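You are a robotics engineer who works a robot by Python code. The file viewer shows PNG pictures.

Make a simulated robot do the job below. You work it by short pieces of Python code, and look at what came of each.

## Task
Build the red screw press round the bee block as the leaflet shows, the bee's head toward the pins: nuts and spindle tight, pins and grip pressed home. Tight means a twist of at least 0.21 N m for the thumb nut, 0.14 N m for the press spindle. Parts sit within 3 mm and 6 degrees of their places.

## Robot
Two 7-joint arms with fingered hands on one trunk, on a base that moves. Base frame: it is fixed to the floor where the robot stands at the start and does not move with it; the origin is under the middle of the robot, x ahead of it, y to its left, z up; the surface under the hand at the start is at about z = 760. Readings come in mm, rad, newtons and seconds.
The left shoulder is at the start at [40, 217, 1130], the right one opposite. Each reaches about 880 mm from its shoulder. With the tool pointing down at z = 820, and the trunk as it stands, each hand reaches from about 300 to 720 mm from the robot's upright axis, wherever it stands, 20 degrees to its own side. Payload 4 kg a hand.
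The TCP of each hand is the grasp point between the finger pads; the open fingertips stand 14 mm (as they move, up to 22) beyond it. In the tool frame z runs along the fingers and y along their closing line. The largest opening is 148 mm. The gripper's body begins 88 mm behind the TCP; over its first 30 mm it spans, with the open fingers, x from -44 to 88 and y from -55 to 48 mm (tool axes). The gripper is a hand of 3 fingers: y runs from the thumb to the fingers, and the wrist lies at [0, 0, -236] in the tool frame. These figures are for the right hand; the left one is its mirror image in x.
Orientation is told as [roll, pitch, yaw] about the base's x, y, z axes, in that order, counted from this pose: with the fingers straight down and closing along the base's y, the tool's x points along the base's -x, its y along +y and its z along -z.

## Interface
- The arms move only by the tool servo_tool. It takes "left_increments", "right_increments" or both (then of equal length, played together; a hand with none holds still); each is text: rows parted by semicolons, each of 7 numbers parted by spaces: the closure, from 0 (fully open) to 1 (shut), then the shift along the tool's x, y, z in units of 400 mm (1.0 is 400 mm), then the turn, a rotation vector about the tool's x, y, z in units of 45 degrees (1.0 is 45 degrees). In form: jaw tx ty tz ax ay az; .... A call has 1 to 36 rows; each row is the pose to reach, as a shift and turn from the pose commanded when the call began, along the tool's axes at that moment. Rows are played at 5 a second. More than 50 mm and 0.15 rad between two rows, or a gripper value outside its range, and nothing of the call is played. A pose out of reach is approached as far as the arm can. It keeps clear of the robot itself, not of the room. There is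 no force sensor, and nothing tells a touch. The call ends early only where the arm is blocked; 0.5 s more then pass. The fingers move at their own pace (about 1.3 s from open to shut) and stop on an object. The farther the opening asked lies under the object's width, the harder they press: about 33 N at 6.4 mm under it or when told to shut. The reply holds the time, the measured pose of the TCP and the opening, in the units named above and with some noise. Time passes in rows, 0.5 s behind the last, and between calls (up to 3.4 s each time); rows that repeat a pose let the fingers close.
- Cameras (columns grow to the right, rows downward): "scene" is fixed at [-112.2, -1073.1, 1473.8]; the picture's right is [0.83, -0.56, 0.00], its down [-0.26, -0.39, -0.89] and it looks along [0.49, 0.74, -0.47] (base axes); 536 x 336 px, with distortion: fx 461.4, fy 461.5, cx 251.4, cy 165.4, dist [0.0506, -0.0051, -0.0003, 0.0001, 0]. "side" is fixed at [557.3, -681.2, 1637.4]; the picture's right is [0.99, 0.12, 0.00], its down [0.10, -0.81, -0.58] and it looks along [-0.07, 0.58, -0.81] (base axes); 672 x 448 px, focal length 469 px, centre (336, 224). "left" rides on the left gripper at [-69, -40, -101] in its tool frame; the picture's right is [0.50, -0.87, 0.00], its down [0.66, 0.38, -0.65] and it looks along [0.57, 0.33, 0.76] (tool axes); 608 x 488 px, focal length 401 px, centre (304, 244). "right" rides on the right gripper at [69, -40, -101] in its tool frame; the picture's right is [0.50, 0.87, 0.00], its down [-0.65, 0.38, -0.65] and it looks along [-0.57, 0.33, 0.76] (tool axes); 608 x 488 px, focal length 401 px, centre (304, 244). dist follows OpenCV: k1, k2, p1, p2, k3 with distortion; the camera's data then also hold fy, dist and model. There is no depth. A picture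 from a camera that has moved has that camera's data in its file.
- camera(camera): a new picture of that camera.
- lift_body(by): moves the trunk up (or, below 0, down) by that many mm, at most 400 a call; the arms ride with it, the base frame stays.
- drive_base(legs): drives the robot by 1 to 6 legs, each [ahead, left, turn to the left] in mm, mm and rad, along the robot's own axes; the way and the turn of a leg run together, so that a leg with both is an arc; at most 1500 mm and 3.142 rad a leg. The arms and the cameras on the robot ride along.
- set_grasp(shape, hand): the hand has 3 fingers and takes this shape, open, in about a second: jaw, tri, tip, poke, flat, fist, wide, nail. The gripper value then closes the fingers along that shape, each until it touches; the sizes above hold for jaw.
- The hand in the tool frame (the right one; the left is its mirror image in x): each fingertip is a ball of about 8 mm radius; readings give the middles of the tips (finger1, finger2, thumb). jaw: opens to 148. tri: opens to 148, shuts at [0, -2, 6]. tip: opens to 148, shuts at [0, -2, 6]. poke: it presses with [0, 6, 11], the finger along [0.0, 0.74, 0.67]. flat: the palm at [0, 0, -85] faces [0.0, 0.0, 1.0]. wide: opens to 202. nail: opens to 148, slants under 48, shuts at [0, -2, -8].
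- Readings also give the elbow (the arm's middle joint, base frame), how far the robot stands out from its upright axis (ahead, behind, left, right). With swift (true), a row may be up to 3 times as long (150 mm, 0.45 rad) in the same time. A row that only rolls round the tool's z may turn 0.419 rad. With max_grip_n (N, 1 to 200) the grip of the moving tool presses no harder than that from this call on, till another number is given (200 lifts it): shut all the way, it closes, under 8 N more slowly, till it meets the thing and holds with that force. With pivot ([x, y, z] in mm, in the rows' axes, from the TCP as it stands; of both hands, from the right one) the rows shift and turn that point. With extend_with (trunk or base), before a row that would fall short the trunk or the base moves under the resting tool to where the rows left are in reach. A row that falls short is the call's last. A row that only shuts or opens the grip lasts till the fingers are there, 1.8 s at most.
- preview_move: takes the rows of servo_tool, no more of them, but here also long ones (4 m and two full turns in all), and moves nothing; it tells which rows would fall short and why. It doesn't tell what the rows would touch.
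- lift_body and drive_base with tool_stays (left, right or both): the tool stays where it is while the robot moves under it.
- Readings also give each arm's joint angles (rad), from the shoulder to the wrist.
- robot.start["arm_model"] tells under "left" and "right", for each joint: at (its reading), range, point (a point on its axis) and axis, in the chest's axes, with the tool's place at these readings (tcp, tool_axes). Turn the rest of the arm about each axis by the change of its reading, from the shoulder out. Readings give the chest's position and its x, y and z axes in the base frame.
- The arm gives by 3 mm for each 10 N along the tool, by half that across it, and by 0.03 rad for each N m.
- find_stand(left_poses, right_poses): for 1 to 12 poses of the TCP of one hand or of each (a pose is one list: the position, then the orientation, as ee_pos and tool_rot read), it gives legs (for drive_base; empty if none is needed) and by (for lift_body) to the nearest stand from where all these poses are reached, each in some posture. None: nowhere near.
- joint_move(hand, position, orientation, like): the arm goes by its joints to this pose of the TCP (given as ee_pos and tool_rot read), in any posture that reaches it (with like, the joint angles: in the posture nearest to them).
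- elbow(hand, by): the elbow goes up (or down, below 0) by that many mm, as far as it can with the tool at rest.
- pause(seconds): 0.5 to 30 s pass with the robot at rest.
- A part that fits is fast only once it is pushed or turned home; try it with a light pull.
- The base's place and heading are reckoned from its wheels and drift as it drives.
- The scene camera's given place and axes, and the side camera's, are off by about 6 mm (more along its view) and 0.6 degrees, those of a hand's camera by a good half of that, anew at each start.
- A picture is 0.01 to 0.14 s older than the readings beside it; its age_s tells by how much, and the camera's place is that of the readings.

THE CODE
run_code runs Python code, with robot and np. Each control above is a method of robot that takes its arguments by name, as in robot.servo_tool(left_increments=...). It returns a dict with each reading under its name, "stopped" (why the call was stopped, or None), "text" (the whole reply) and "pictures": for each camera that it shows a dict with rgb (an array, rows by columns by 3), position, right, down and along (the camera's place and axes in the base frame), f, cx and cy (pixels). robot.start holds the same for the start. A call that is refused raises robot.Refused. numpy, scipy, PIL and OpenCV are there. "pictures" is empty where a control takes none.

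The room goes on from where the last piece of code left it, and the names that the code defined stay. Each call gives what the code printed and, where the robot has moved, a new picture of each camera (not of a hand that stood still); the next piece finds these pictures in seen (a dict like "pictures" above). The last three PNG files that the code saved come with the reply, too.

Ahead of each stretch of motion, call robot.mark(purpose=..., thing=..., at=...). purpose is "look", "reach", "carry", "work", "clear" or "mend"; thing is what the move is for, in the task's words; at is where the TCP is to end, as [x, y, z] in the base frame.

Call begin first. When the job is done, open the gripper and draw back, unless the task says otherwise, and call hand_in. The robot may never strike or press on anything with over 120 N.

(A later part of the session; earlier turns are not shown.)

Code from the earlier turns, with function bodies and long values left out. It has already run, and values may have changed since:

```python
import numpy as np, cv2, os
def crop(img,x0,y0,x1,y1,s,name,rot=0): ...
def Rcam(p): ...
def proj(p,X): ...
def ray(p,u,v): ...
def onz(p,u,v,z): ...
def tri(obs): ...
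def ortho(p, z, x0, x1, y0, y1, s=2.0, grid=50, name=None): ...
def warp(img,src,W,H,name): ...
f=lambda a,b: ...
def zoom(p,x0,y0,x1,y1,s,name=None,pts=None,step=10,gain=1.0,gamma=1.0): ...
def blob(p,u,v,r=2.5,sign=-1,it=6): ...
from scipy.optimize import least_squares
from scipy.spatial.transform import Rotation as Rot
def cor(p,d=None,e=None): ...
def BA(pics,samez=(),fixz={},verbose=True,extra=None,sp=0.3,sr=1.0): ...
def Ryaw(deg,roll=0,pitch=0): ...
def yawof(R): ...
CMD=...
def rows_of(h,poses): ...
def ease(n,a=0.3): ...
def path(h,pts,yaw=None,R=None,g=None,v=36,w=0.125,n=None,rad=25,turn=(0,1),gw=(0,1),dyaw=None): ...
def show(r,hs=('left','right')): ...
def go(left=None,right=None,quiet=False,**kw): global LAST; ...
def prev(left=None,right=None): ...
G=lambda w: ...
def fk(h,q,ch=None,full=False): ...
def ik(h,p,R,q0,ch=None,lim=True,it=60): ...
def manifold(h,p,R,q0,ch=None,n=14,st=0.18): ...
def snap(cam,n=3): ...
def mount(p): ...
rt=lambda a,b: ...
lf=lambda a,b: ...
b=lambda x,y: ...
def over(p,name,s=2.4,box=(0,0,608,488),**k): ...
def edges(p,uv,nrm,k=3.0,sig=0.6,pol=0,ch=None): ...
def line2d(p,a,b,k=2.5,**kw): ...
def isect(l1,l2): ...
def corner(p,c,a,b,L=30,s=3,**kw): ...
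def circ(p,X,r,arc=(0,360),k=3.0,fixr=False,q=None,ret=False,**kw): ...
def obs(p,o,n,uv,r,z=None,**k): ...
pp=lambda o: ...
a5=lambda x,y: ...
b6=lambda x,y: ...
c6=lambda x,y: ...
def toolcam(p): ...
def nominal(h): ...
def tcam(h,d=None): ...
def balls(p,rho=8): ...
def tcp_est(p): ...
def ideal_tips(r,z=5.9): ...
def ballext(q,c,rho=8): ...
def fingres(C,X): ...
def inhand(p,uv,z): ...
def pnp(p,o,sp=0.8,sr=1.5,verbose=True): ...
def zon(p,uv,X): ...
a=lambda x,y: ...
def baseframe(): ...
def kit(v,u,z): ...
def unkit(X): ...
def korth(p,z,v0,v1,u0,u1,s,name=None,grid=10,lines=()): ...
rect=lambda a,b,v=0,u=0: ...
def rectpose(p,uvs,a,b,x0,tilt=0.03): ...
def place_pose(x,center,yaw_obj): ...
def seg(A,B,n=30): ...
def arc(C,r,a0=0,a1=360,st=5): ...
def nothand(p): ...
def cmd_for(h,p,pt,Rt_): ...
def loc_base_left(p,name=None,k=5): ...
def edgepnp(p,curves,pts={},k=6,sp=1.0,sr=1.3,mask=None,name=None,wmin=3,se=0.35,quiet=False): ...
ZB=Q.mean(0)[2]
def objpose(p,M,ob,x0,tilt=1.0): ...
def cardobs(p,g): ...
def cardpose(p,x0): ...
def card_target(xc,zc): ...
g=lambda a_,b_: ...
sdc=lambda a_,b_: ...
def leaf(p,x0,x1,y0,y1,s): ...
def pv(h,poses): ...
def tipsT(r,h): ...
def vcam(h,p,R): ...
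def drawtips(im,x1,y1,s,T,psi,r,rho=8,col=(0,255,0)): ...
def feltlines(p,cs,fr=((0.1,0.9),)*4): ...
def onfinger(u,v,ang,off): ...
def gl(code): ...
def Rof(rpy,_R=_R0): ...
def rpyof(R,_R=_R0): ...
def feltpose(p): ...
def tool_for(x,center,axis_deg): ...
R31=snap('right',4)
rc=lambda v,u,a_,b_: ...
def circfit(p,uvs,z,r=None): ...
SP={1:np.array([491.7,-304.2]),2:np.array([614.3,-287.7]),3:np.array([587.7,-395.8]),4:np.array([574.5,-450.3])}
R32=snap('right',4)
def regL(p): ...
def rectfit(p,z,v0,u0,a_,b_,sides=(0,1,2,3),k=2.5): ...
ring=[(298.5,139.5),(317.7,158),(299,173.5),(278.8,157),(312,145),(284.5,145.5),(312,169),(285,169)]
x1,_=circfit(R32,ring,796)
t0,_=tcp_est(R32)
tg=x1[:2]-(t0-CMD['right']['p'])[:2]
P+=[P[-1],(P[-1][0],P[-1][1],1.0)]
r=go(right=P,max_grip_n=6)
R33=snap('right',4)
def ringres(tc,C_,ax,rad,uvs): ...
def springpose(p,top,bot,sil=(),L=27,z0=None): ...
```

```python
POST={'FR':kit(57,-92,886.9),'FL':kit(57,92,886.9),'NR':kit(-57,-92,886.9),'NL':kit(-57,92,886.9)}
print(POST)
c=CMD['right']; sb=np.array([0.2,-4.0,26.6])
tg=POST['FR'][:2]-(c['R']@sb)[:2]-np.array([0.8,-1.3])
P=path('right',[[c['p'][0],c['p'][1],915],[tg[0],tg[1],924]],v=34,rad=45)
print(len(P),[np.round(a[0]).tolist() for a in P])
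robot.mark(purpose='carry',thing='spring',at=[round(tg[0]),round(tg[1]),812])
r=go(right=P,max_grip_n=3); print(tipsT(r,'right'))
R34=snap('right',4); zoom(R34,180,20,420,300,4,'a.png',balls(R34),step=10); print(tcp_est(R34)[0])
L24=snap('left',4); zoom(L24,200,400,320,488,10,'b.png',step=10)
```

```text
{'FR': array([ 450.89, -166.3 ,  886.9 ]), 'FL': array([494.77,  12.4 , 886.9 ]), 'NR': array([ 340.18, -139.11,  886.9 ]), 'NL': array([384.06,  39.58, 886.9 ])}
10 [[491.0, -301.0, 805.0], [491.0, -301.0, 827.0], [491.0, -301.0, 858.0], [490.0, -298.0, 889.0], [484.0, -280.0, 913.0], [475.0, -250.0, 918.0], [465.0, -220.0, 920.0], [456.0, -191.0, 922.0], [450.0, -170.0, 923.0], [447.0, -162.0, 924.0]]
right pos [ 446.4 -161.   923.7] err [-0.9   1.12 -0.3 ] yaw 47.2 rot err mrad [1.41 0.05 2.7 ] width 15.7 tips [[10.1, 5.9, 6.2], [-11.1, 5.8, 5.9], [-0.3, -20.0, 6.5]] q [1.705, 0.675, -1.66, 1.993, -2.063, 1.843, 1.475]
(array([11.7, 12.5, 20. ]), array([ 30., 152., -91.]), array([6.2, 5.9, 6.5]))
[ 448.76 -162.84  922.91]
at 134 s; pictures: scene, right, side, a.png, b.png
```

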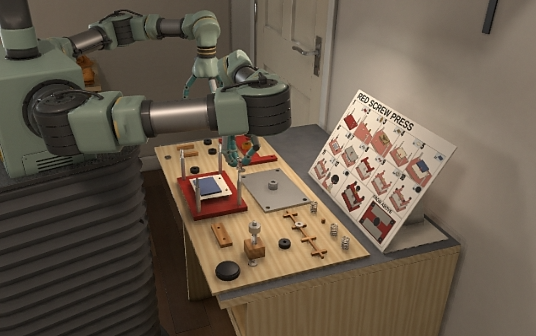

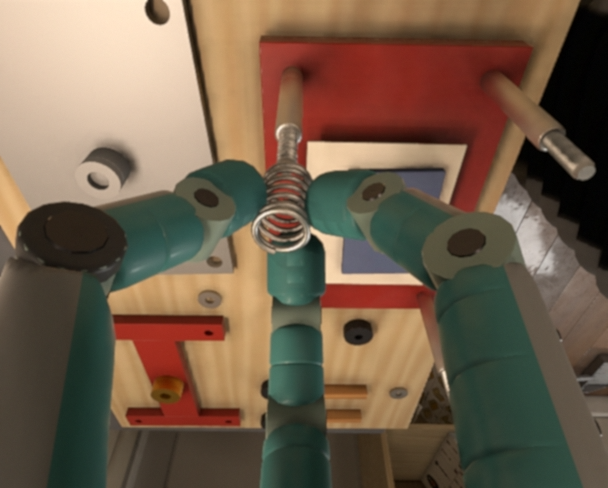

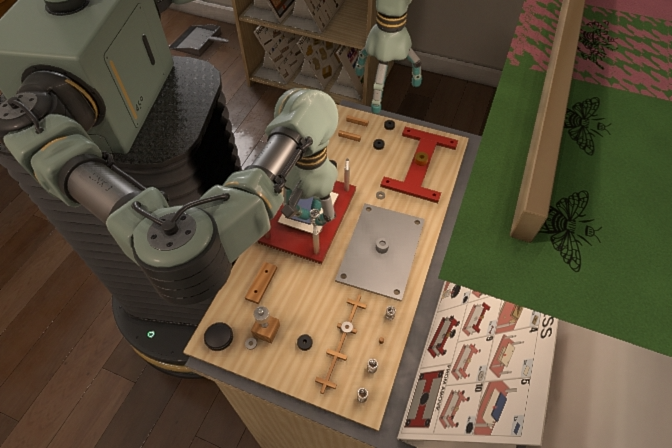

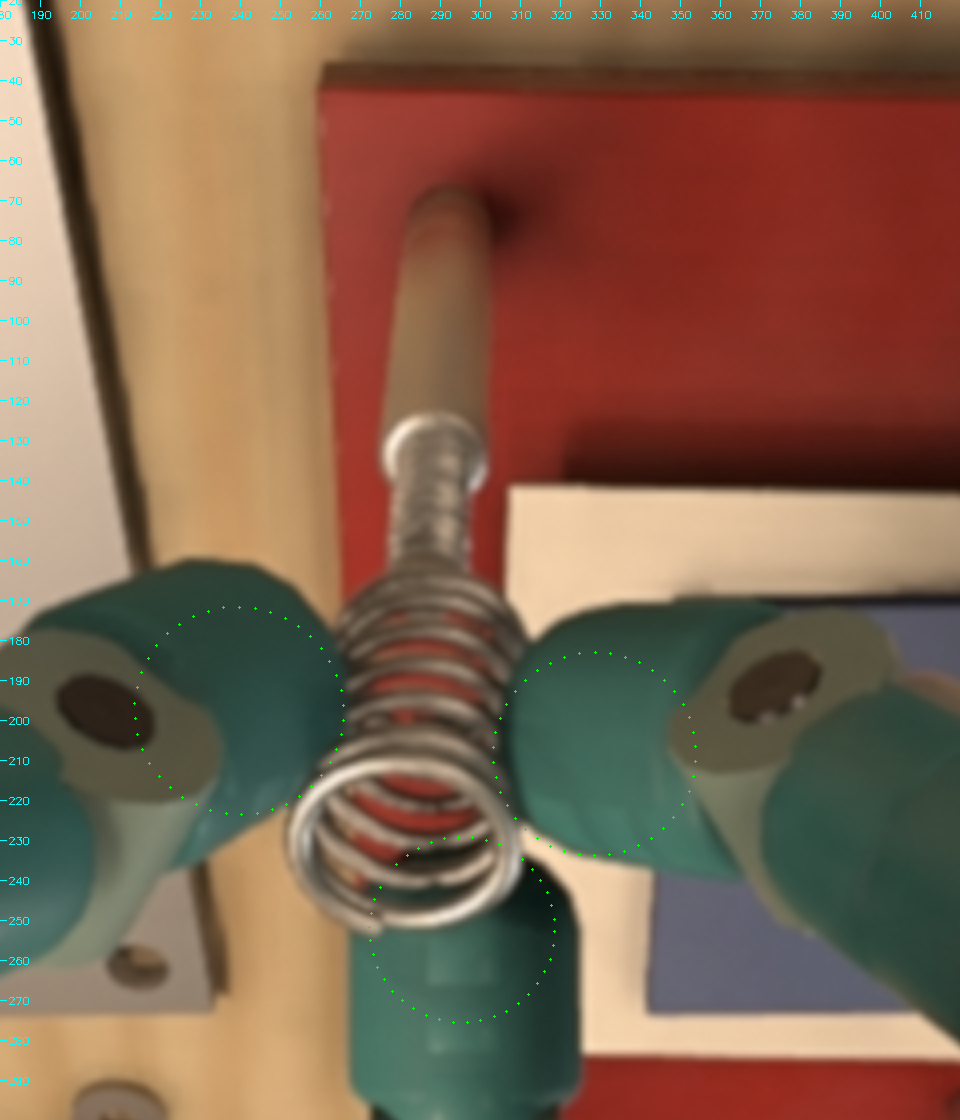

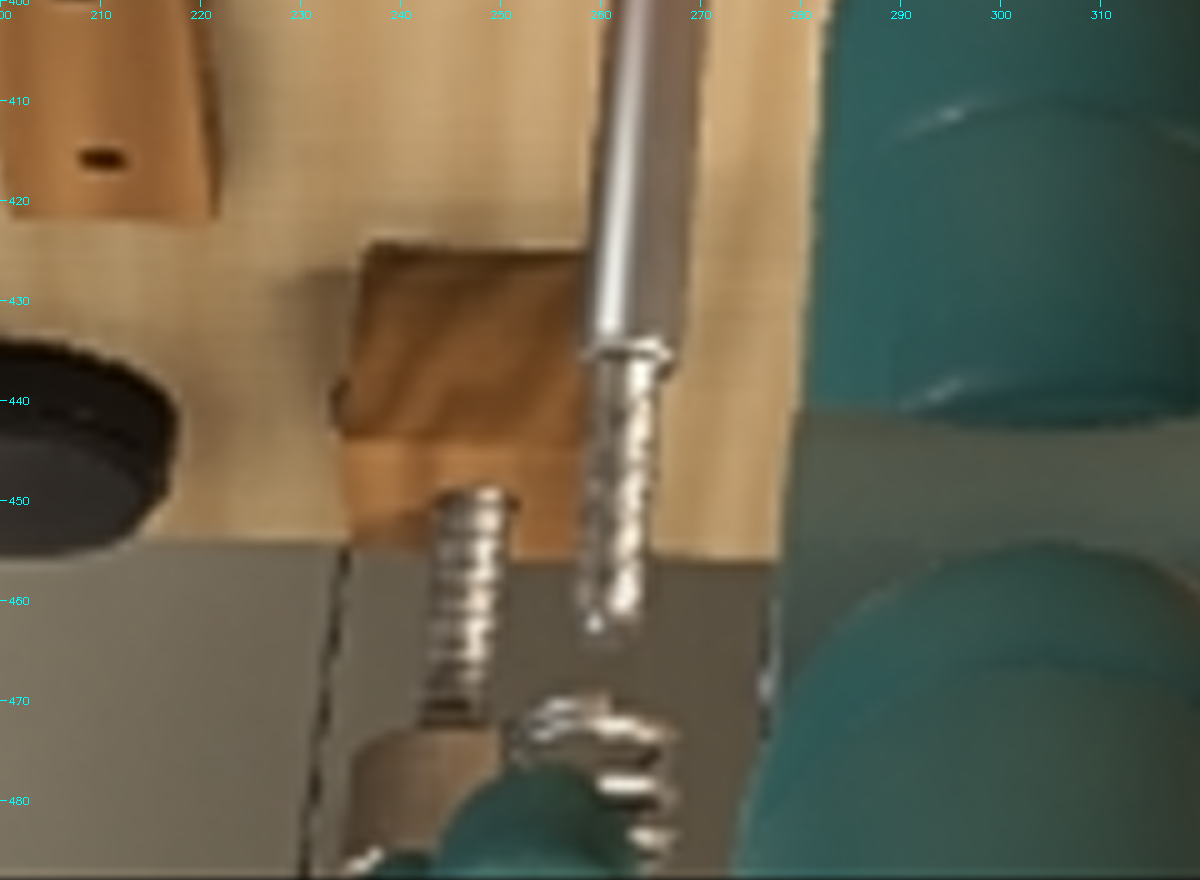

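```python
def basecurves():
    return [seg(kit(75,-105,ZB),kit(75,-40,ZB)),seg(kit(-75,-105,ZB),kit(-75,105,ZB),60),seg(kit(70,-110,ZB),kit(-70,-110,ZB)),seg(kit(50,110,ZB),kit(-50,110,ZB))]
o={}
for n,uv,r_ in (('PD',(157,10),6.55),('S3',(209,298),4.25)): 
    try: obs(R34,o,n,uv,r_)
    except Exception as ex: print(ex)
o['YD']=blob(R34,208.5,334,4); o['N2']=blob(R34,358,335,3.5); o['PA']=blob(R34,214.5,261.5,8); o.pop('PA'); o.pop('N2'); o.pop('PD',None)
edgepnp(R34,basecurves(),o,k=4,mask=nothand(R34),name='a.png')
t0,Rt0=tcp_est(R34); print(t0,t0-CMD['right']['p'])
top,bot,res=springpose(R34,[(254,229),(261,216),(280,211),(297,215),(308.5,232),(302,244),(284,250.5),(260,243)],[(288,162),(274,165.5),(302,166),(266,174),(309,175)],z0=-0.3); print(top,bot,res)
print('spring bottom',t0+Rt0@bot,'top',t0+Rt0@top,'post',POST['FR'])
q=cor(R34); print('shoulder',circfit(R34,[(275.5,135),(279,127),(289,122.8),(298,127),(301.3,135)],859.5))
```

```text
PD [ 514.75 -213.19  776.82] 6.41 0.05
S3 [575.59  13.92 772.37] 2.34 0.1
e [ 1.48 -0.15 -0.92  1.29  0.51  1.32] [(0, 30, 0.24), (1, 28, -0.26), (2, 30, 0.12), (3, 25, 0.25)] {'S3': [-0.3, 1.0], 'YD': [0.2, -0.2]}
[ 447.25 -163.1   923.62] [-0.05 -0.98 -0.38]
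[-0.27 -5.31 -1.07] [ 0.38 -4.12 25.89] [ 1.4  0.5 -1.3  0.9  2.2  0.  -1.2  1.9  0.6 -0.3  1.2 -1.2 -1.6  0.1  0.2 -1.1]
spring bottom [ 450.05 -166.14  897.72] top [ 451.34 -166.51  924.69] post [ 450.89 -166.3   886.9 ]
shoulder (array([ 450.76, -166.86,    5.53]), np.float64(0.11097157700127891))
at 134 s; pictures: a.png
```

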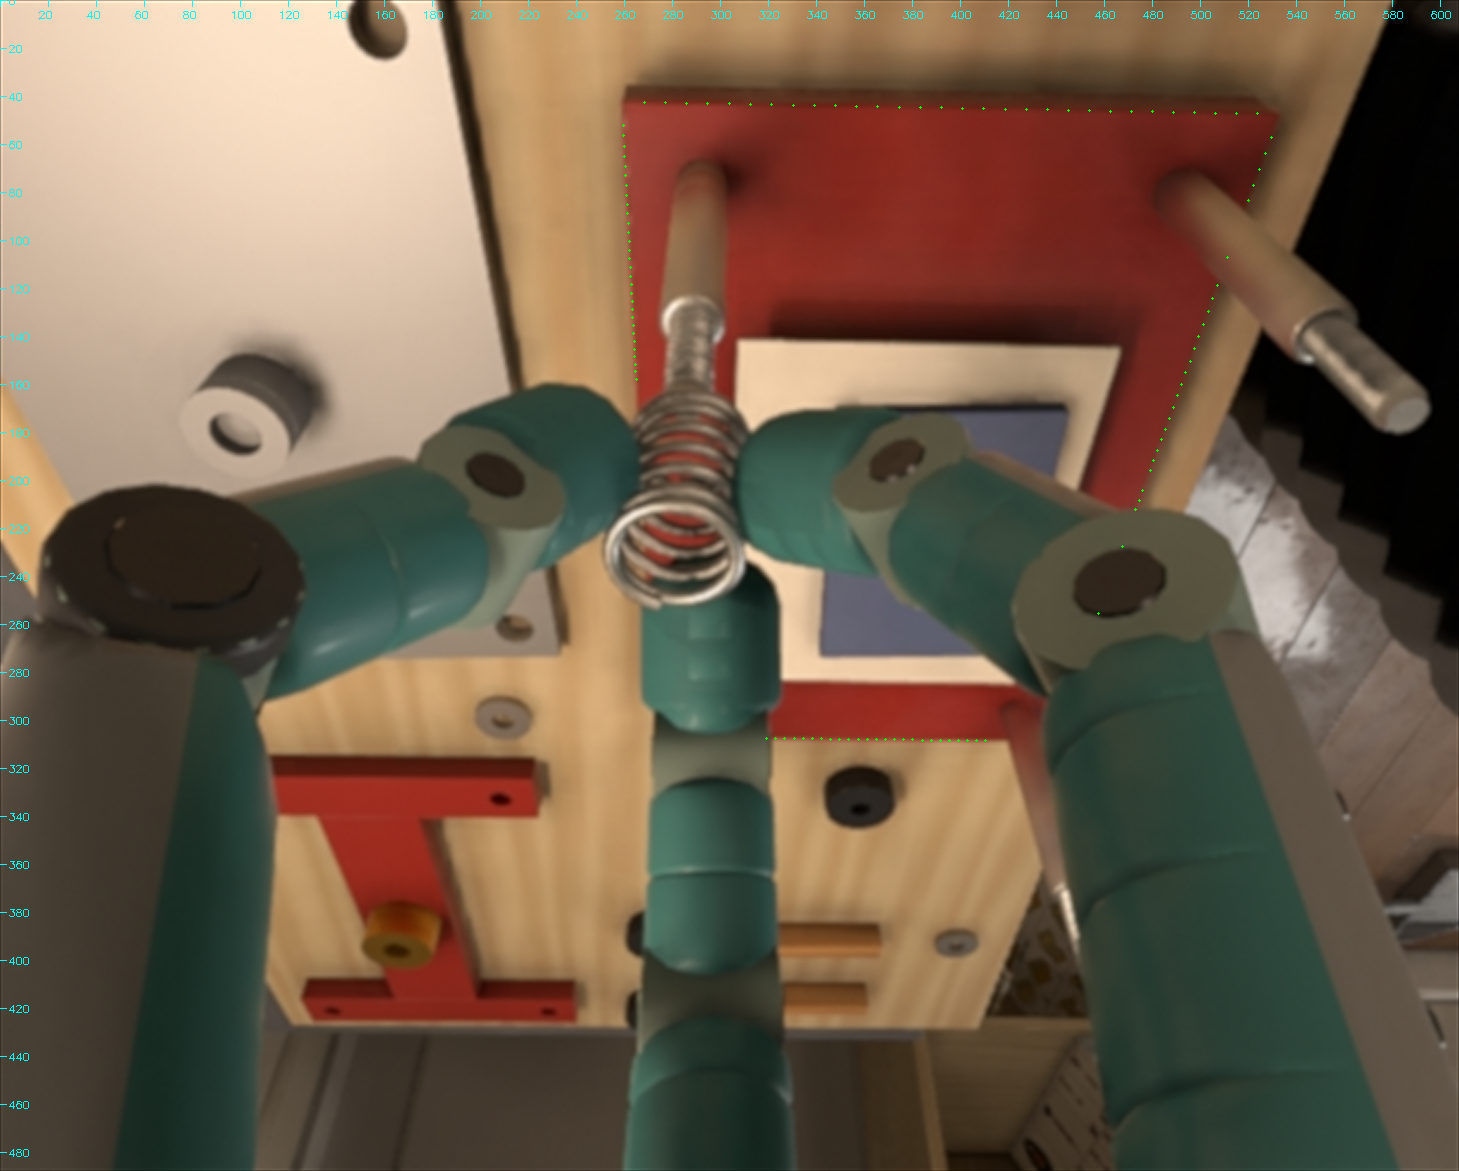

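```python
c=CMD['right']; tg=c['p'][:2]+[0.4,-0.2]
def zs(h,xy,zlist,g=None):
    c=CMD[h]; return [(np.array([xy[0],xy[1],z_]),c['R'],c['g'] if g is None else g) for z_ in zlist]
P=zs('right',tg,[919,910,900,891,883,874,862,847,833,822,815,812])
r=go(right=P,max_grip_n=3); print(tipsT(r,'right'))
R35=snap('right',3); zoom(R35,130,100,470,420,3,'a.png',step=10); print(tcp_est(R35)[0])
```

```text
right pos [ 447.5 -160.8  812.9] err [-0.2   1.52  0.9 ] yaw 47.2 rot err mrad [1.41 0.05 2.7 ] width 15.5 tips [[10.6, 4.5, 6.5], [-11.1, 5.8, 5.9], [-0.3, -20.0, 6.5]] q [1.506, 0.663, -1.752, 1.958, -2.206, 1.656, 1.562]
(array([11.5, 12.5, 20. ]), array([ 23., 152., -91.]), array([6.5, 5.9, 6.5]))
[ 449.02 -163.02  812.26]
at 137 s; pictures: scene, right, side, a.png
```

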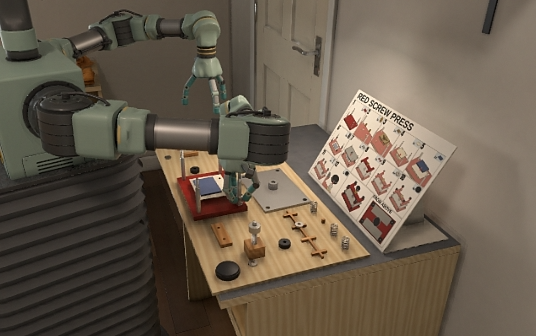

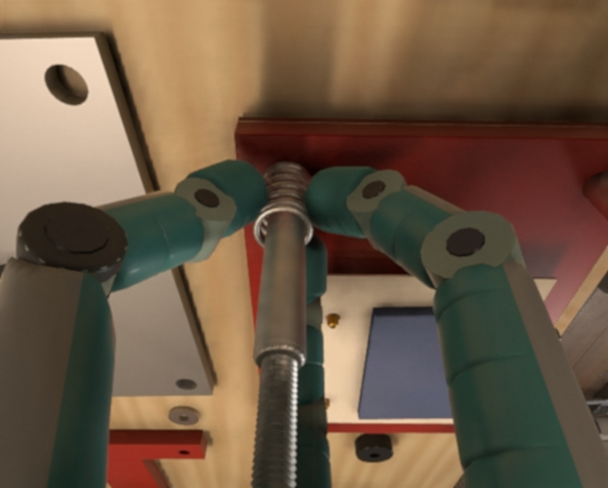

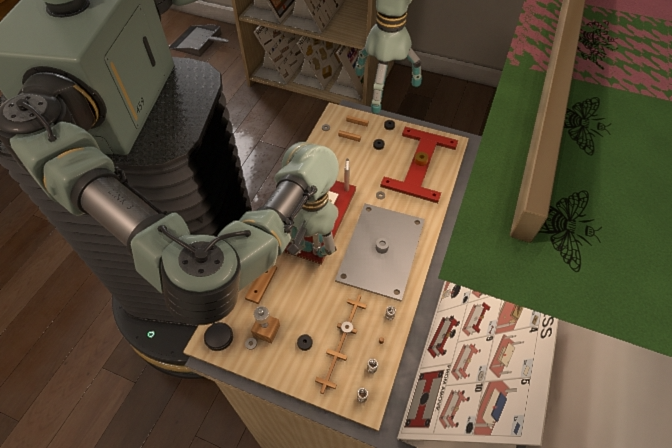

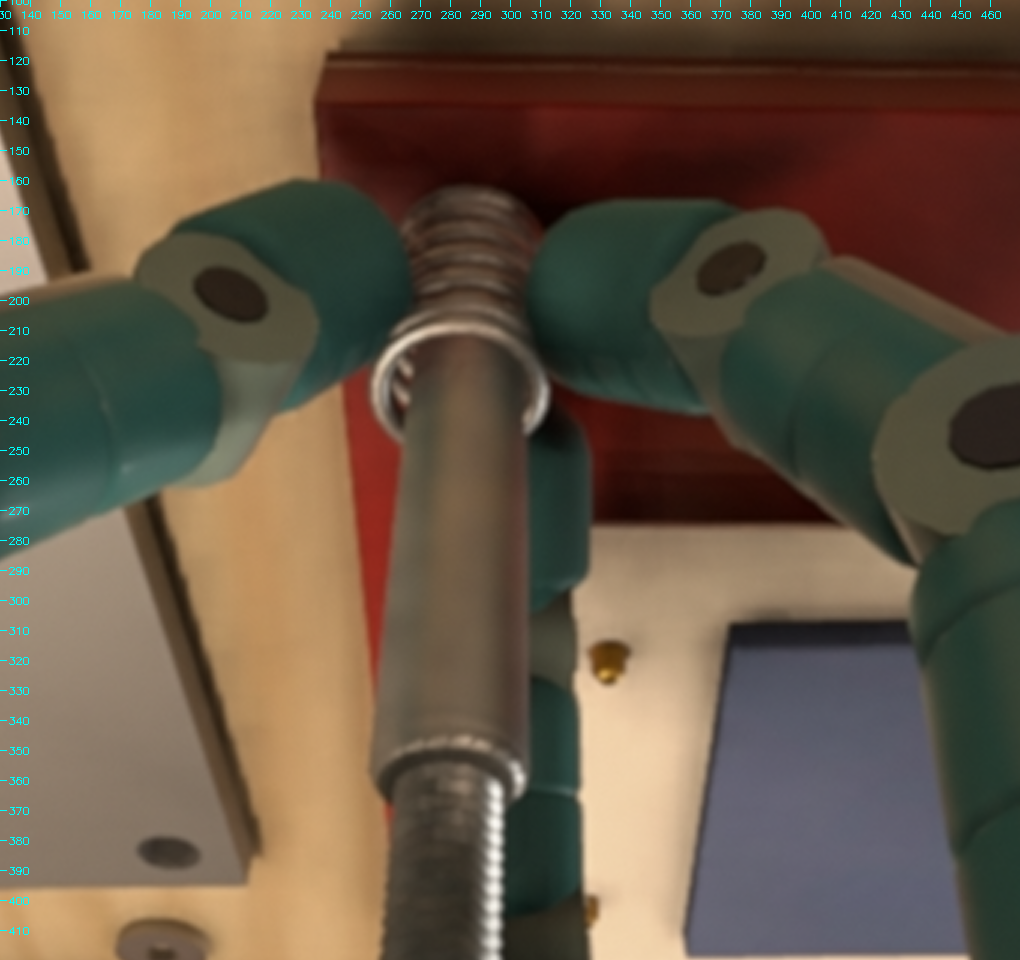

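```python
SP[2]=np.array([614.3,-287.5]); offR=np.array([0.8,-1.6])
def release_and_next(h,w_open,zup,xy,zg,w_next,mark1,mark2,force,shut=True,v=42,R=None,zapp=28,kw={}):
    c=CMD[h]
    robot.mark(purpose='clear',thing=mark1,at=np.round([*c['p'][:2],zup]).tolist())
    go(**{h:[(c['p'],c['R'],G(w_open))]},max_grip_n=8,quiet=True)
    P=path(h,[[*c['p'][:2],zup+8],[xy[0],xy[1],zup+8],[xy[0],xy[1],zg+zapp]],g=G(w_next),v=v,rad=22,R=R,turn=(0.28,0.8),gw=(0.3,0.7))
    P+=[(np.array([xy[0],xy[1],zg+zapp*k]),P[-1][1],P[-1][2]) for k in (0.55,0.18,0,0)]
    if shut: P.append((P[-1][0],P[-1][1],1.0))
    return P
def vpath(h,pts,vmax=42,vend=6,acc=12,vstart=8,R=None,dyaw=None,g=None,turn=(0,1),gw=(0,1),rad=22,w=0.14,slow=()):
    """path with a speed profile: ramps of acc mm/row^2; slow = [(s_from_end0,s_from_end1,v)]"""
    D=path(h,pts,R=R,dyaw=dyaw,g=g,n=400,rad=rad,turn=turn,gw=gw); c=CMD[h]; D=[(c['p'],c['R'],c['g'])]+D
    ds=np.array([np.linalg.norm(a[0]-b[0]) for a,b in zip(D,D[1:])])+1e-9; S=np.r_[0,np.cumsum(ds)]
    da=np.array([Rot.from_matrix(a[1].T@b[1]).magnitude() for a,b in zip(D,D[1:])])
    V=np.minimum(vmax,np.where(da>1e-7,w*ds/np.maximum(da,1e-9),1e9)); rem=S[-1]-S[1:]
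    for a_,b_,v_ in slow: V[(rem>=a_)&(rem<=b_)]=np.minimum(V[(rem>=a_)&(rem<=b_)],v_)
    V[0]=min(V[0],vstart); V[-1]=min(V[-1],vend)
    for i in range(1,len(V)): V[i]=min(V[i],np.sqrt(V[i-1]**2+2*acc*ds[i]))
    for i in range(len(V)-2,-1,-1): V[i]=min(V[i],np.sqrt(V[i+1]**2+2*acc*ds[i]))
    Tm=np.r_[0,np.cumsum(ds/V)]; n=int(np.ceil(Tm[-1])); out=[]
    for t_ in np.linspace(0,Tm[-1],n+1)[1:]:
        i=min(np.searchsorted(Tm,t_),len(D)-1); k=(t_-Tm[i-1])/(Tm[i]-Tm[i-1]); a,b=D[i-1],D[i]
        out.append((a[0]+(b[0]-a[0])*k,a[1]@Rot.from_rotvec(Rot.from_matrix(a[1].T@b[1]).as_rotvec()*k).as_matrix(),a[2]+(b[2]-a[2])*k))
    return out
def shutrows(P): return P+[P[-1],(P[-1][0],P[-1][1],1.0)]
def letgo(h,w,thing,force=8):
    c=CMD[h]; robot.mark(purpose='clear',thing=thing,at=np.round(c['p']).tolist()); return go(**{h:[(c['p'],c['R'],G(w))]},max_grip_n=force,quiet=True)
letgo('right',36,'spring')
c=CMD['right']; tg=SP[2]-offR
P=vpath('right',[[*c['p'][:2],917],[*tg,905],[*tg,797]],vmax=44,rad=24,slow=[(0,15,10)])
print([np.round(a[0]).tolist() for a in P])
robot.mark(purpose='reach',thing='spring',at=[round(tg[0]),round(tg[1]),797])
r=go(right=shutrows(P),max_grip_n=3); print(tipsT(r,'right'))
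R36=snap('right',4); zoom(R36,200,120,400,300,6,'a.png',step=10); print(tcp_est(R36)[0])
```

```text
[[448.0, -162.0, 826.0], [448.0, -162.0, 851.0], [448.0, -162.0, 887.0], [466.0, -176.0, 916.0], [500.0, -201.0, 913.0], [534.0, -227.0, 911.0], [569.0, -252.0, 908.0], [603.0, -278.0, 904.0], [614.0, -286.0, 868.0], [614.0, -286.0, 837.0], [614.0, -286.0, 817.0], [614.0, -286.0, 806.0], [614.0, -286.0, 797.0]]
right pos [ 613.3 -285.7  796.6] err [-0.2  0.2 -0.4] yaw 47.2 rot err mrad [ 2.88 -1.31  2.7 ] width 13.2 tips [[13.0, 7.6, 5.7], [-11.9, 7.3, 6.4], [0.0, -15.8, 5.6]] q [1.494, 0.592, -1.761, 1.115, -1.995, 1.583, 0.803]
(array([15.1, 14. , 15.8]), array([ 30., 148., -90.]), array([5.7, 6.4, 5.6]))
[ 611.94 -288.44  795.99]
at 143 s; pictures: scene, right, side, a.png
```

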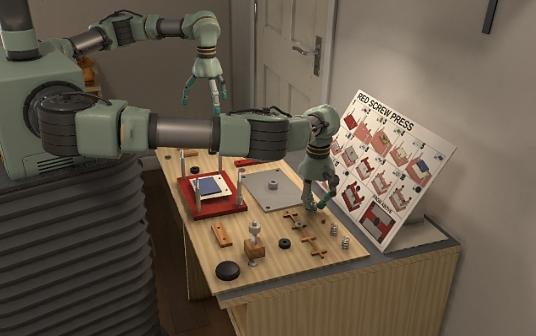

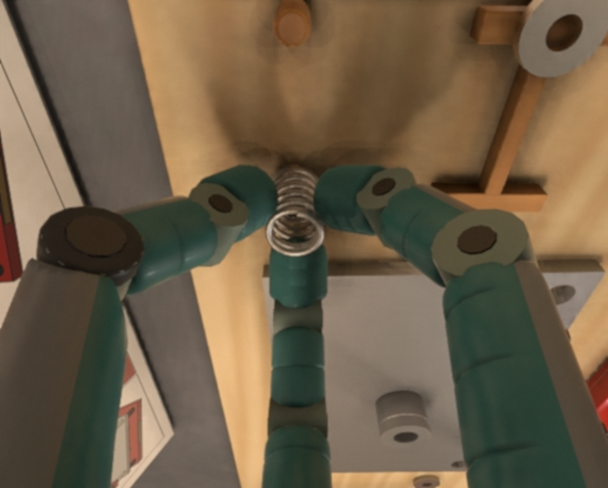

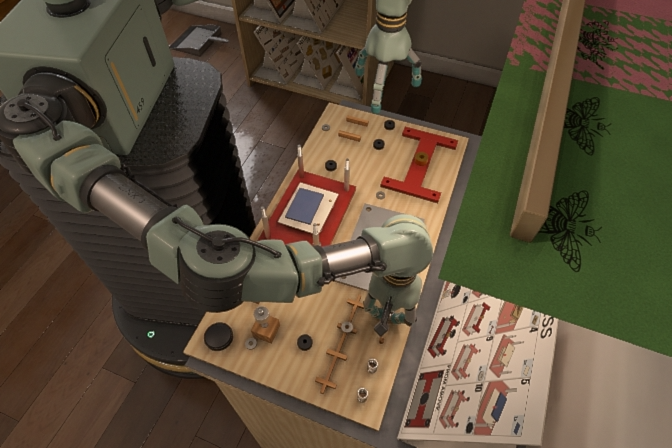

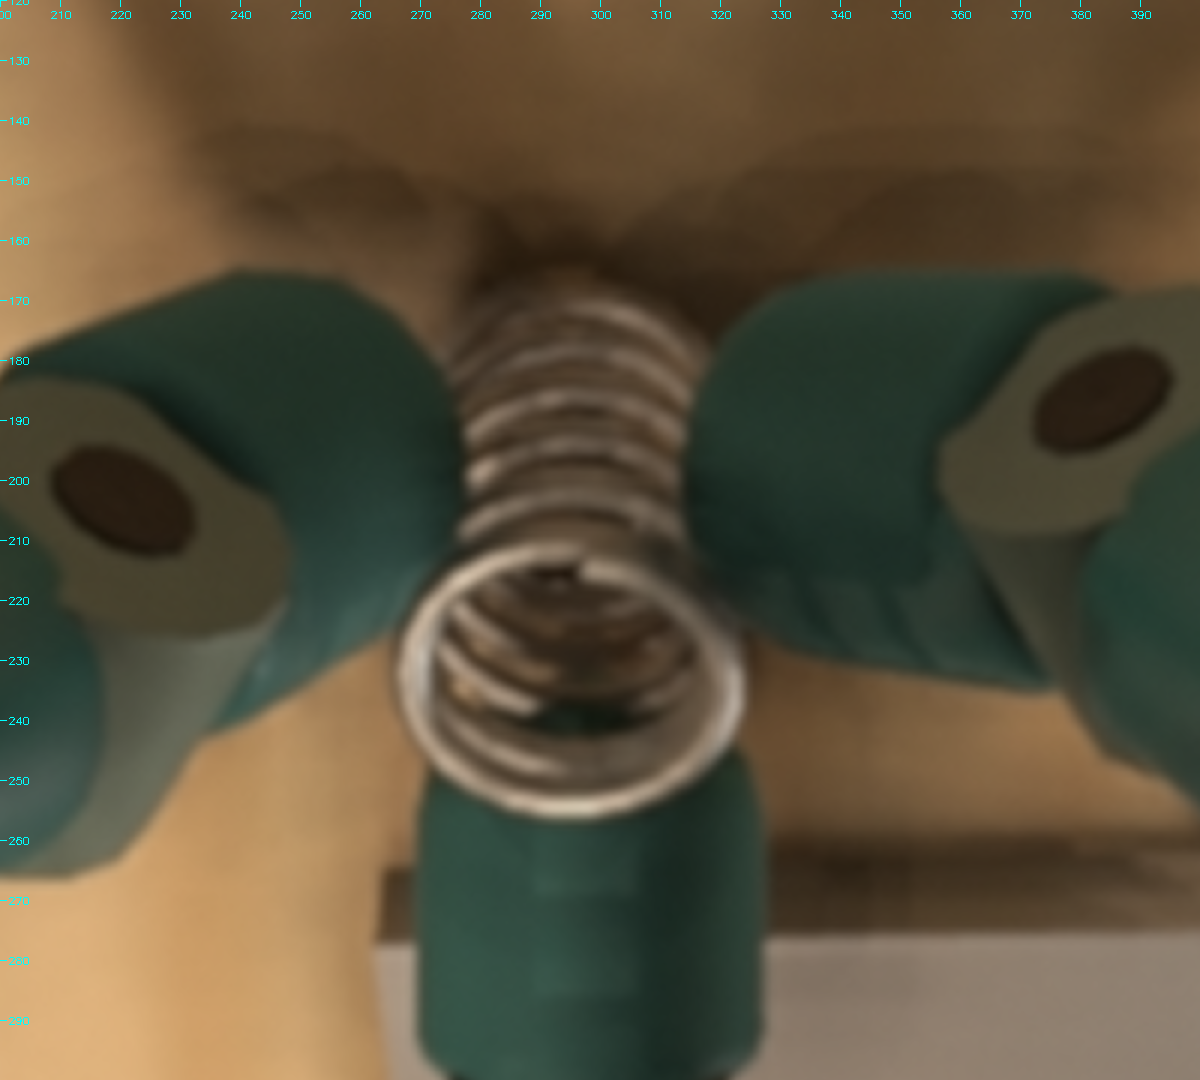

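```python
top,bot,res=springpose(R36,[(268.5,233),(275,218),(292,212),(310,218.5),(322.7,235),(315,248),(295,254.5),(275,247)],[(295,166),(281,170),(310,171),(273,178),(317,179)],z0=-0.5); print(top,bot,res)
print(tcp_est(R31)[0]-R31['cmd']['p'])
c=CMD['right']; mid=(top*0.3+bot*0.7)
tg=POST['FL'][:2]-(c['R']@mid)[:2]-np.array([0.0,-0.7])
P=vpath('right',[[*c['p'][:2],900],[tg[0]+25,tg[1]-65,930],[*tg,924]],vmax=44,rad=50)
print([np.round(a[0]).tolist() for a in P])
robot.mark(purpose='carry',thing='spring',at=[round(tg[0]),round(tg[1]),812])
r=go(right=P,max_grip_n=3); print(tipsT(r,'right'))
R37=snap('right',4); zoom(R37,200,30,400,280,4.4,'a.png',step=10); print(tcp_est(R37)[0])
L25=snap('left',4); zoom(L25,200,240,330,470,5,'b.png',step=10)
```

```text
[ 1.48 -1.4  -1.91] [ 0.51 -1.24 25.07] [ 0.   2.1  1.3 -2.8  2.8  1.6  0.3 -0.3  0.9  0.2 -0.2 -0.  -0.8 -0.2  0.  -2. ]
[-0.49 -0.8  -0.81]
[[614.0, -286.0, 811.0], [614.0, -286.0, 837.0], [612.0, -282.0, 874.0], [601.0, -253.0, 903.0], [585.0, -213.0, 909.0], [568.0, -173.0, 914.0], [552.0, -133.0, 919.0], [536.0, -93.0, 925.0], [520.0, -53.0, 928.0], [507.0, -19.0, 927.0], [499.0, 3.0, 925.0], [494.0, 15.0, 924.0]]
right pos [492.6  15.2 925.1] err [-1.77  0.64  1.1 ] yaw 47.2 rot err mrad [1.41 0.05 2.7 ] width 12.9 tips [[13.0, 7.6, 5.7], [-13.3, 6.7, 6.9], [0.0, -15.8, 5.6]] q [1.691, 0.178, -1.642, 1.552, -2.037, 1.84, 1.532]
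(array([15.1, 14.9, 15.8]), array([ 30., 153., -90.]), array([5.7, 6.9, 5.6]))
[494.33  13.65 924.14]
at 146 s; pictures: scene, right, side, a.png, b.png
```

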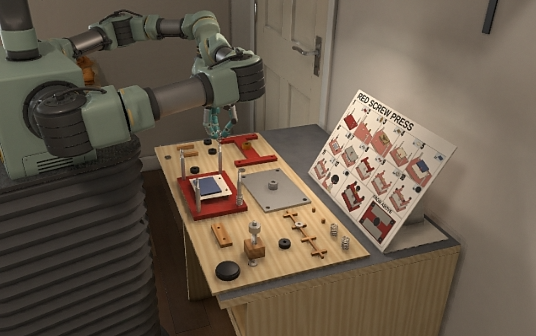

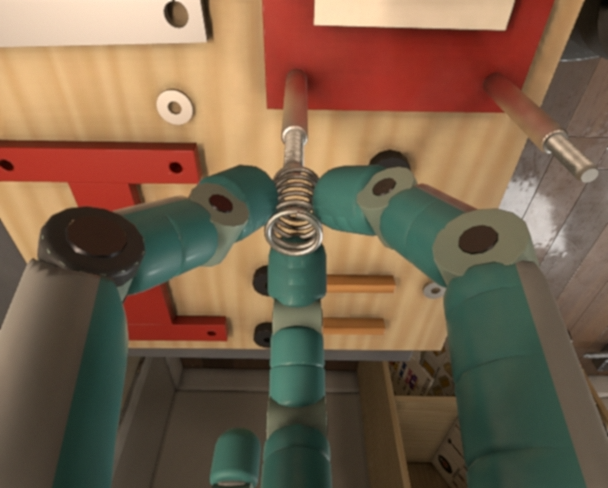

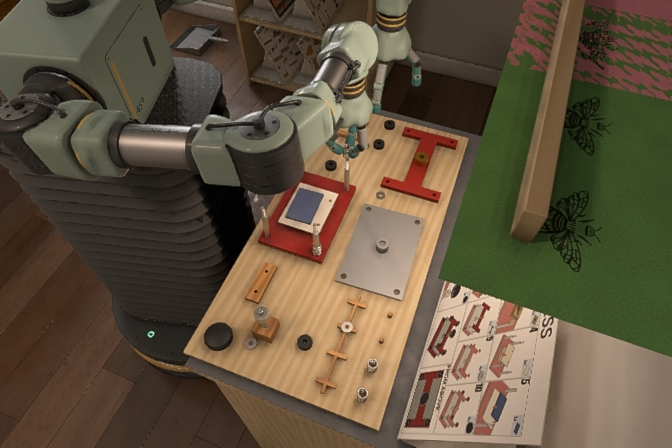

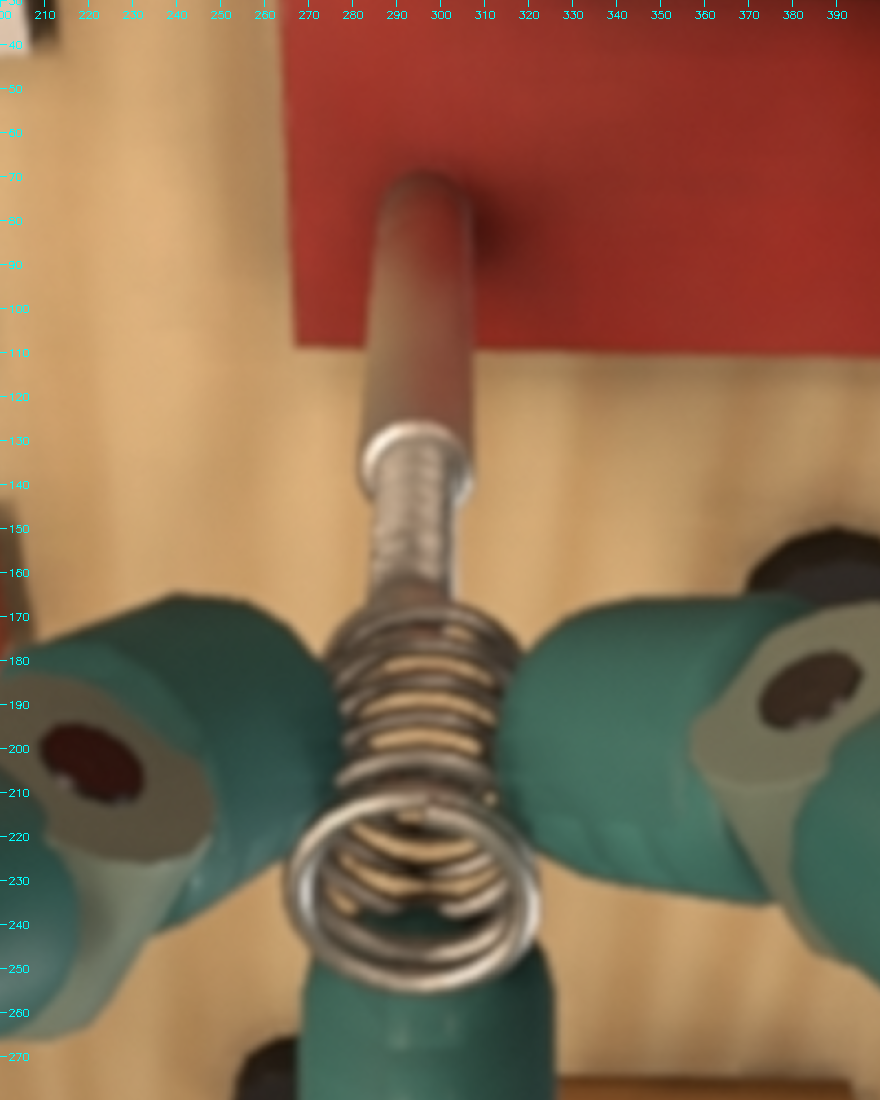

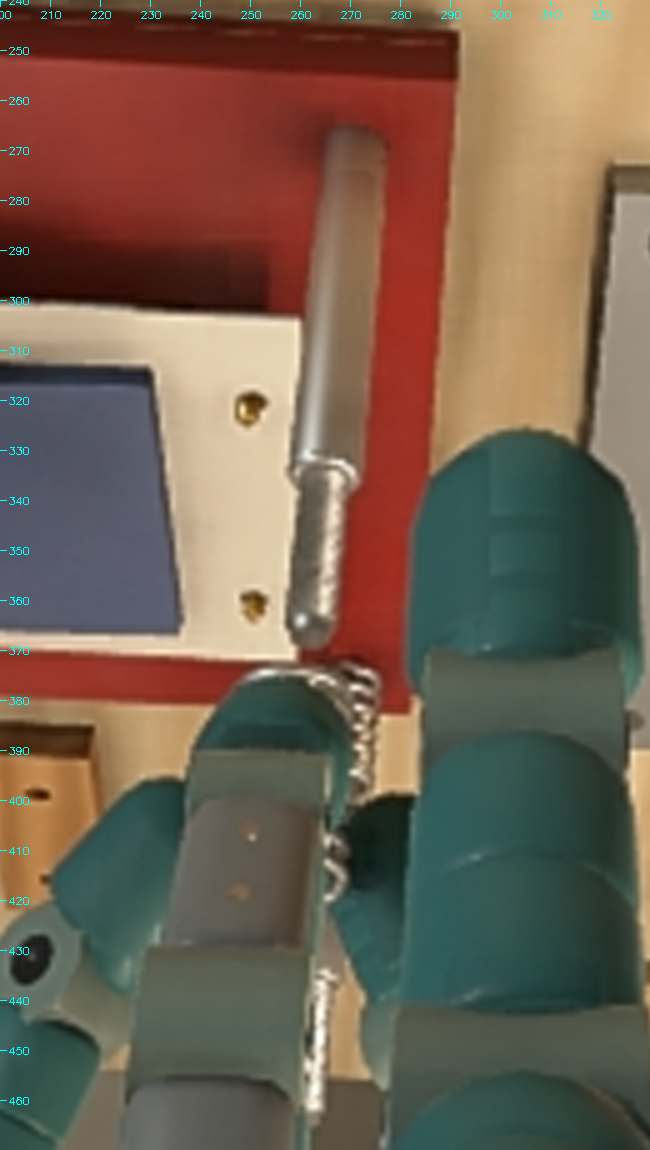

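```python
def post_off(p,sh_pts,top,bot):
    t0,Rt0=tcp_est(p); p2=dict(p); 
    xs,_=circfit(p,sh_pts,859.5+(t0[2]-p['cmd']['p'][2])); print('shoulder',xs,'bottom',t0+Rt0@bot,'top',t0+Rt0@top)
    return xs[:2]-(t0+Rt0@(0.35*top+0.65*bot))[:2]
top,bot,res=springpose(R37,[(267.5,232),(274,217),(292,211.5),(309,218),(321.7,234),(314,247),(294,253.5),(274,246)],[(295,166.5),(281,170.5),(310,171.5),(273,179),(317,178)],z0=-0.5); print(top,bot,res)
dd=post_off(R37,[(281.8,137),(285.5,129),(295,125.5),(304.3,129.5),(307.7,138)],top,bot); print(dd)
assert np.linalg.norm(dd)<2.5
c=CMD['right']; tg=c['p'][:2]+dd
P=zs('right',tg,[919,910,900,891,883,874,862,847,833,822,815,811.5])
r=go(right=P,max_grip_n=3); print(tipsT(r,'right'))
R38=snap('right',3); zoom(R38,130,100,470,420,3,'a.png',step=10); print(tcp_est(R38)[0])
```

```text
[ 1.11 -1.59 -1.27] [ 0.15 -0.84 25.7 ] [ 0.1  2.1  0.6 -2.7  3.   1.  -0.5 -0.3  0.4  0.2 -0.8  0.2 -0.1 -0.2  0.1 -1.1]
shoulder [495.44  11.72   5.61] bottom [494.83  12.95 898.44] top [494.74  11.75 925.41]
[ 0.64 -0.81]
right pos [494.   13.9 812.5] err [-1.01  0.15  1.  ] yaw 47.1 rot err mrad [2.78 1.51 1.7 ] width 12.8 tips [[13.1, 7.9, 6.6], [-12.7, 6.8, 5.7], [-1.0, -14.9, 6.1]] q [1.494, 0.168, -1.717, 1.518, -2.154, 1.684, 1.6]
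(array([15.3, 14.4, 14.9]), array([ 31., 152., -94.]), array([6.6, 5.7, 6.1]))
[495.58  12.08 811.22]
at 149 s; pictures: scene, right, side, a.png
```

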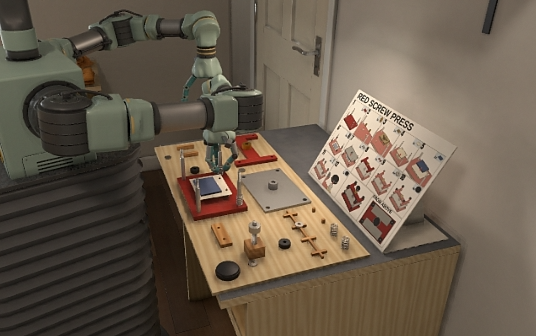

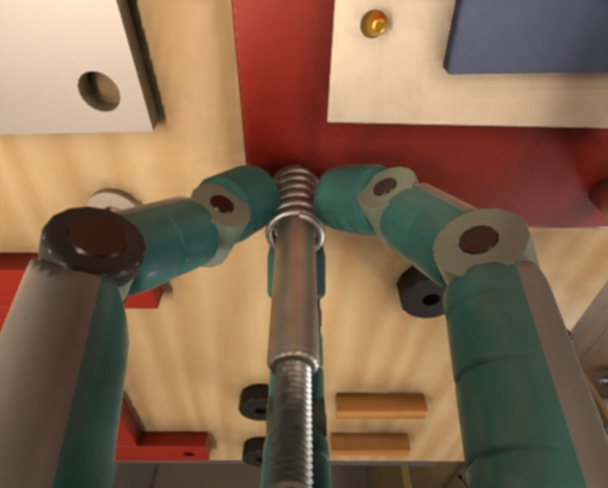

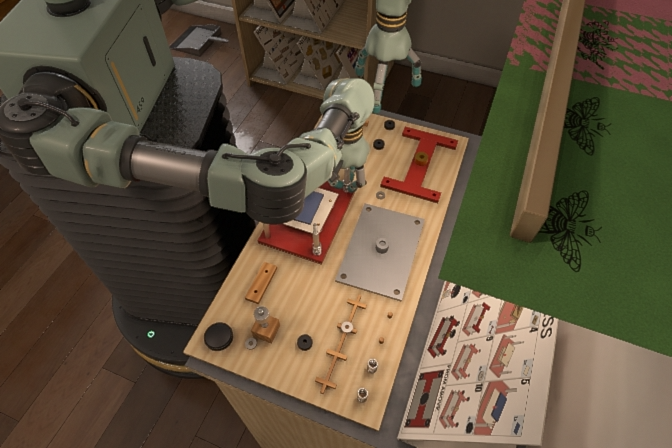

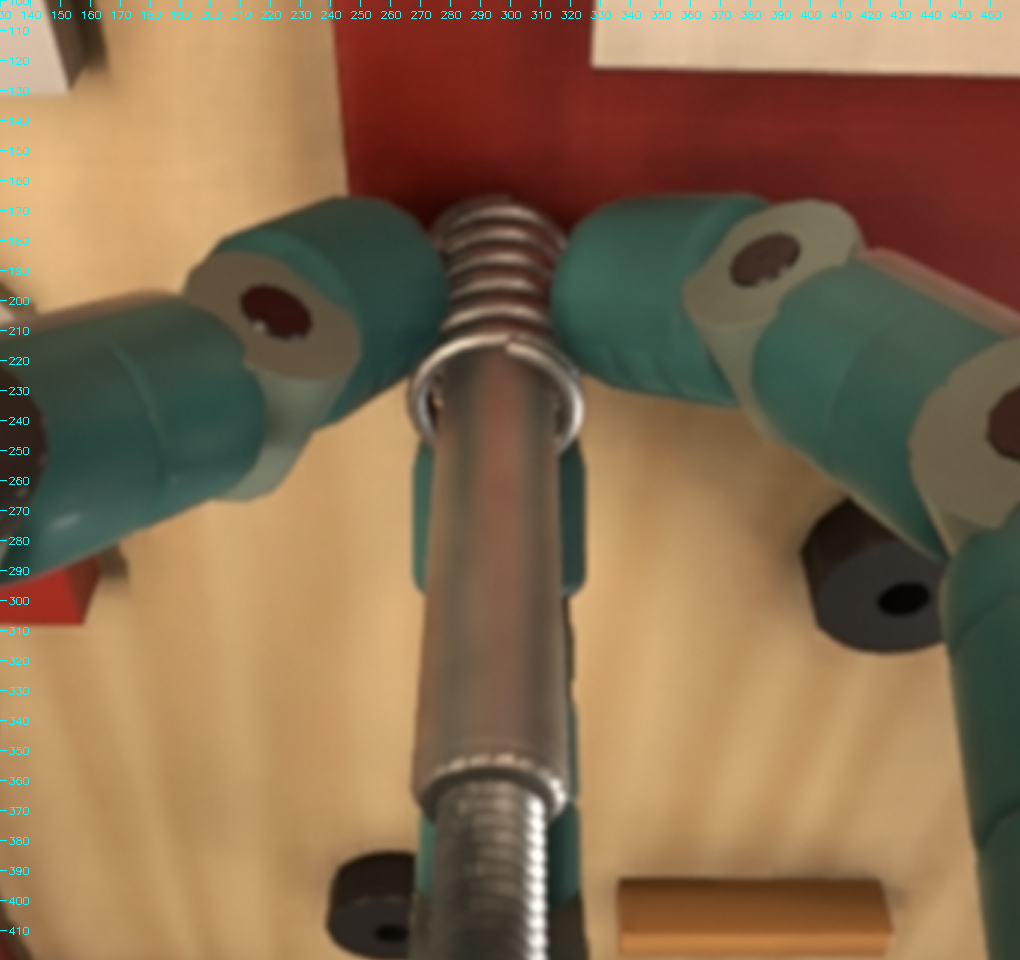

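```python
offR=np.array([0.5,-0.3])
letgo('right',36,'spring')
c=CMD['right']; tg=SP[3]-offR
P=vpath('right',[[*c['p'][:2],928],[*tg,860],[*tg,797]],vmax=46,rad=24,slow=[(0,15,10)])
print([np.round(a[0]).tolist() for a in P])
robot.mark(purpose='reach',thing='spring',at=[round(tg[0]),round(tg[1]),797])
r=go(right=shutrows(P),max_grip_n=3); print(tipsT(r,'right'))
R39=snap('right',4); zoom(R39,200,120,400,300,6,'a.png',step=10); print(tcp_est(R39)[0])
```

```text
[[495.0, 14.0, 825.0], [495.0, 14.0, 850.0], [495.0, 14.0, 886.0], [498.0, 1.0, 924.0], [508.0, -42.0, 919.0], [517.0, -85.0, 912.0], [527.0, -128.0, 905.0], [537.0, -170.0, 897.0], [546.0, -213.0, 890.0], [556.0, -256.0, 883.0], [565.0, -299.0, 876.0], [575.0, -342.0, 869.0], [584.0, -382.0, 861.0], [587.0, -395.0, 836.0], [587.0, -396.0, 816.0], [587.0, -396.0, 806.0], [587.0, -396.0, 797.0]]
right pos [ 588.3 -394.8  798.1] err [1.1 0.7 1.1] yaw 47.2 rot err mrad [2.09 0.78 3.7 ] width 13.3 tips [[14.3, 9.1, 5.8], [-12.1, 6.6, 6.2], [-0.1, -14.0, 6.2]] q [1.504, 0.782, -1.791, 1.112, -1.951, 1.555, 0.614]
(array([16.9, 13.8, 14. ]), array([ 32., 151., -90.]), array([5.8, 6.2, 6.2]))
[ 588.47 -397.85  795.25]
at 156 s; pictures: scene, right, side, a.png
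```

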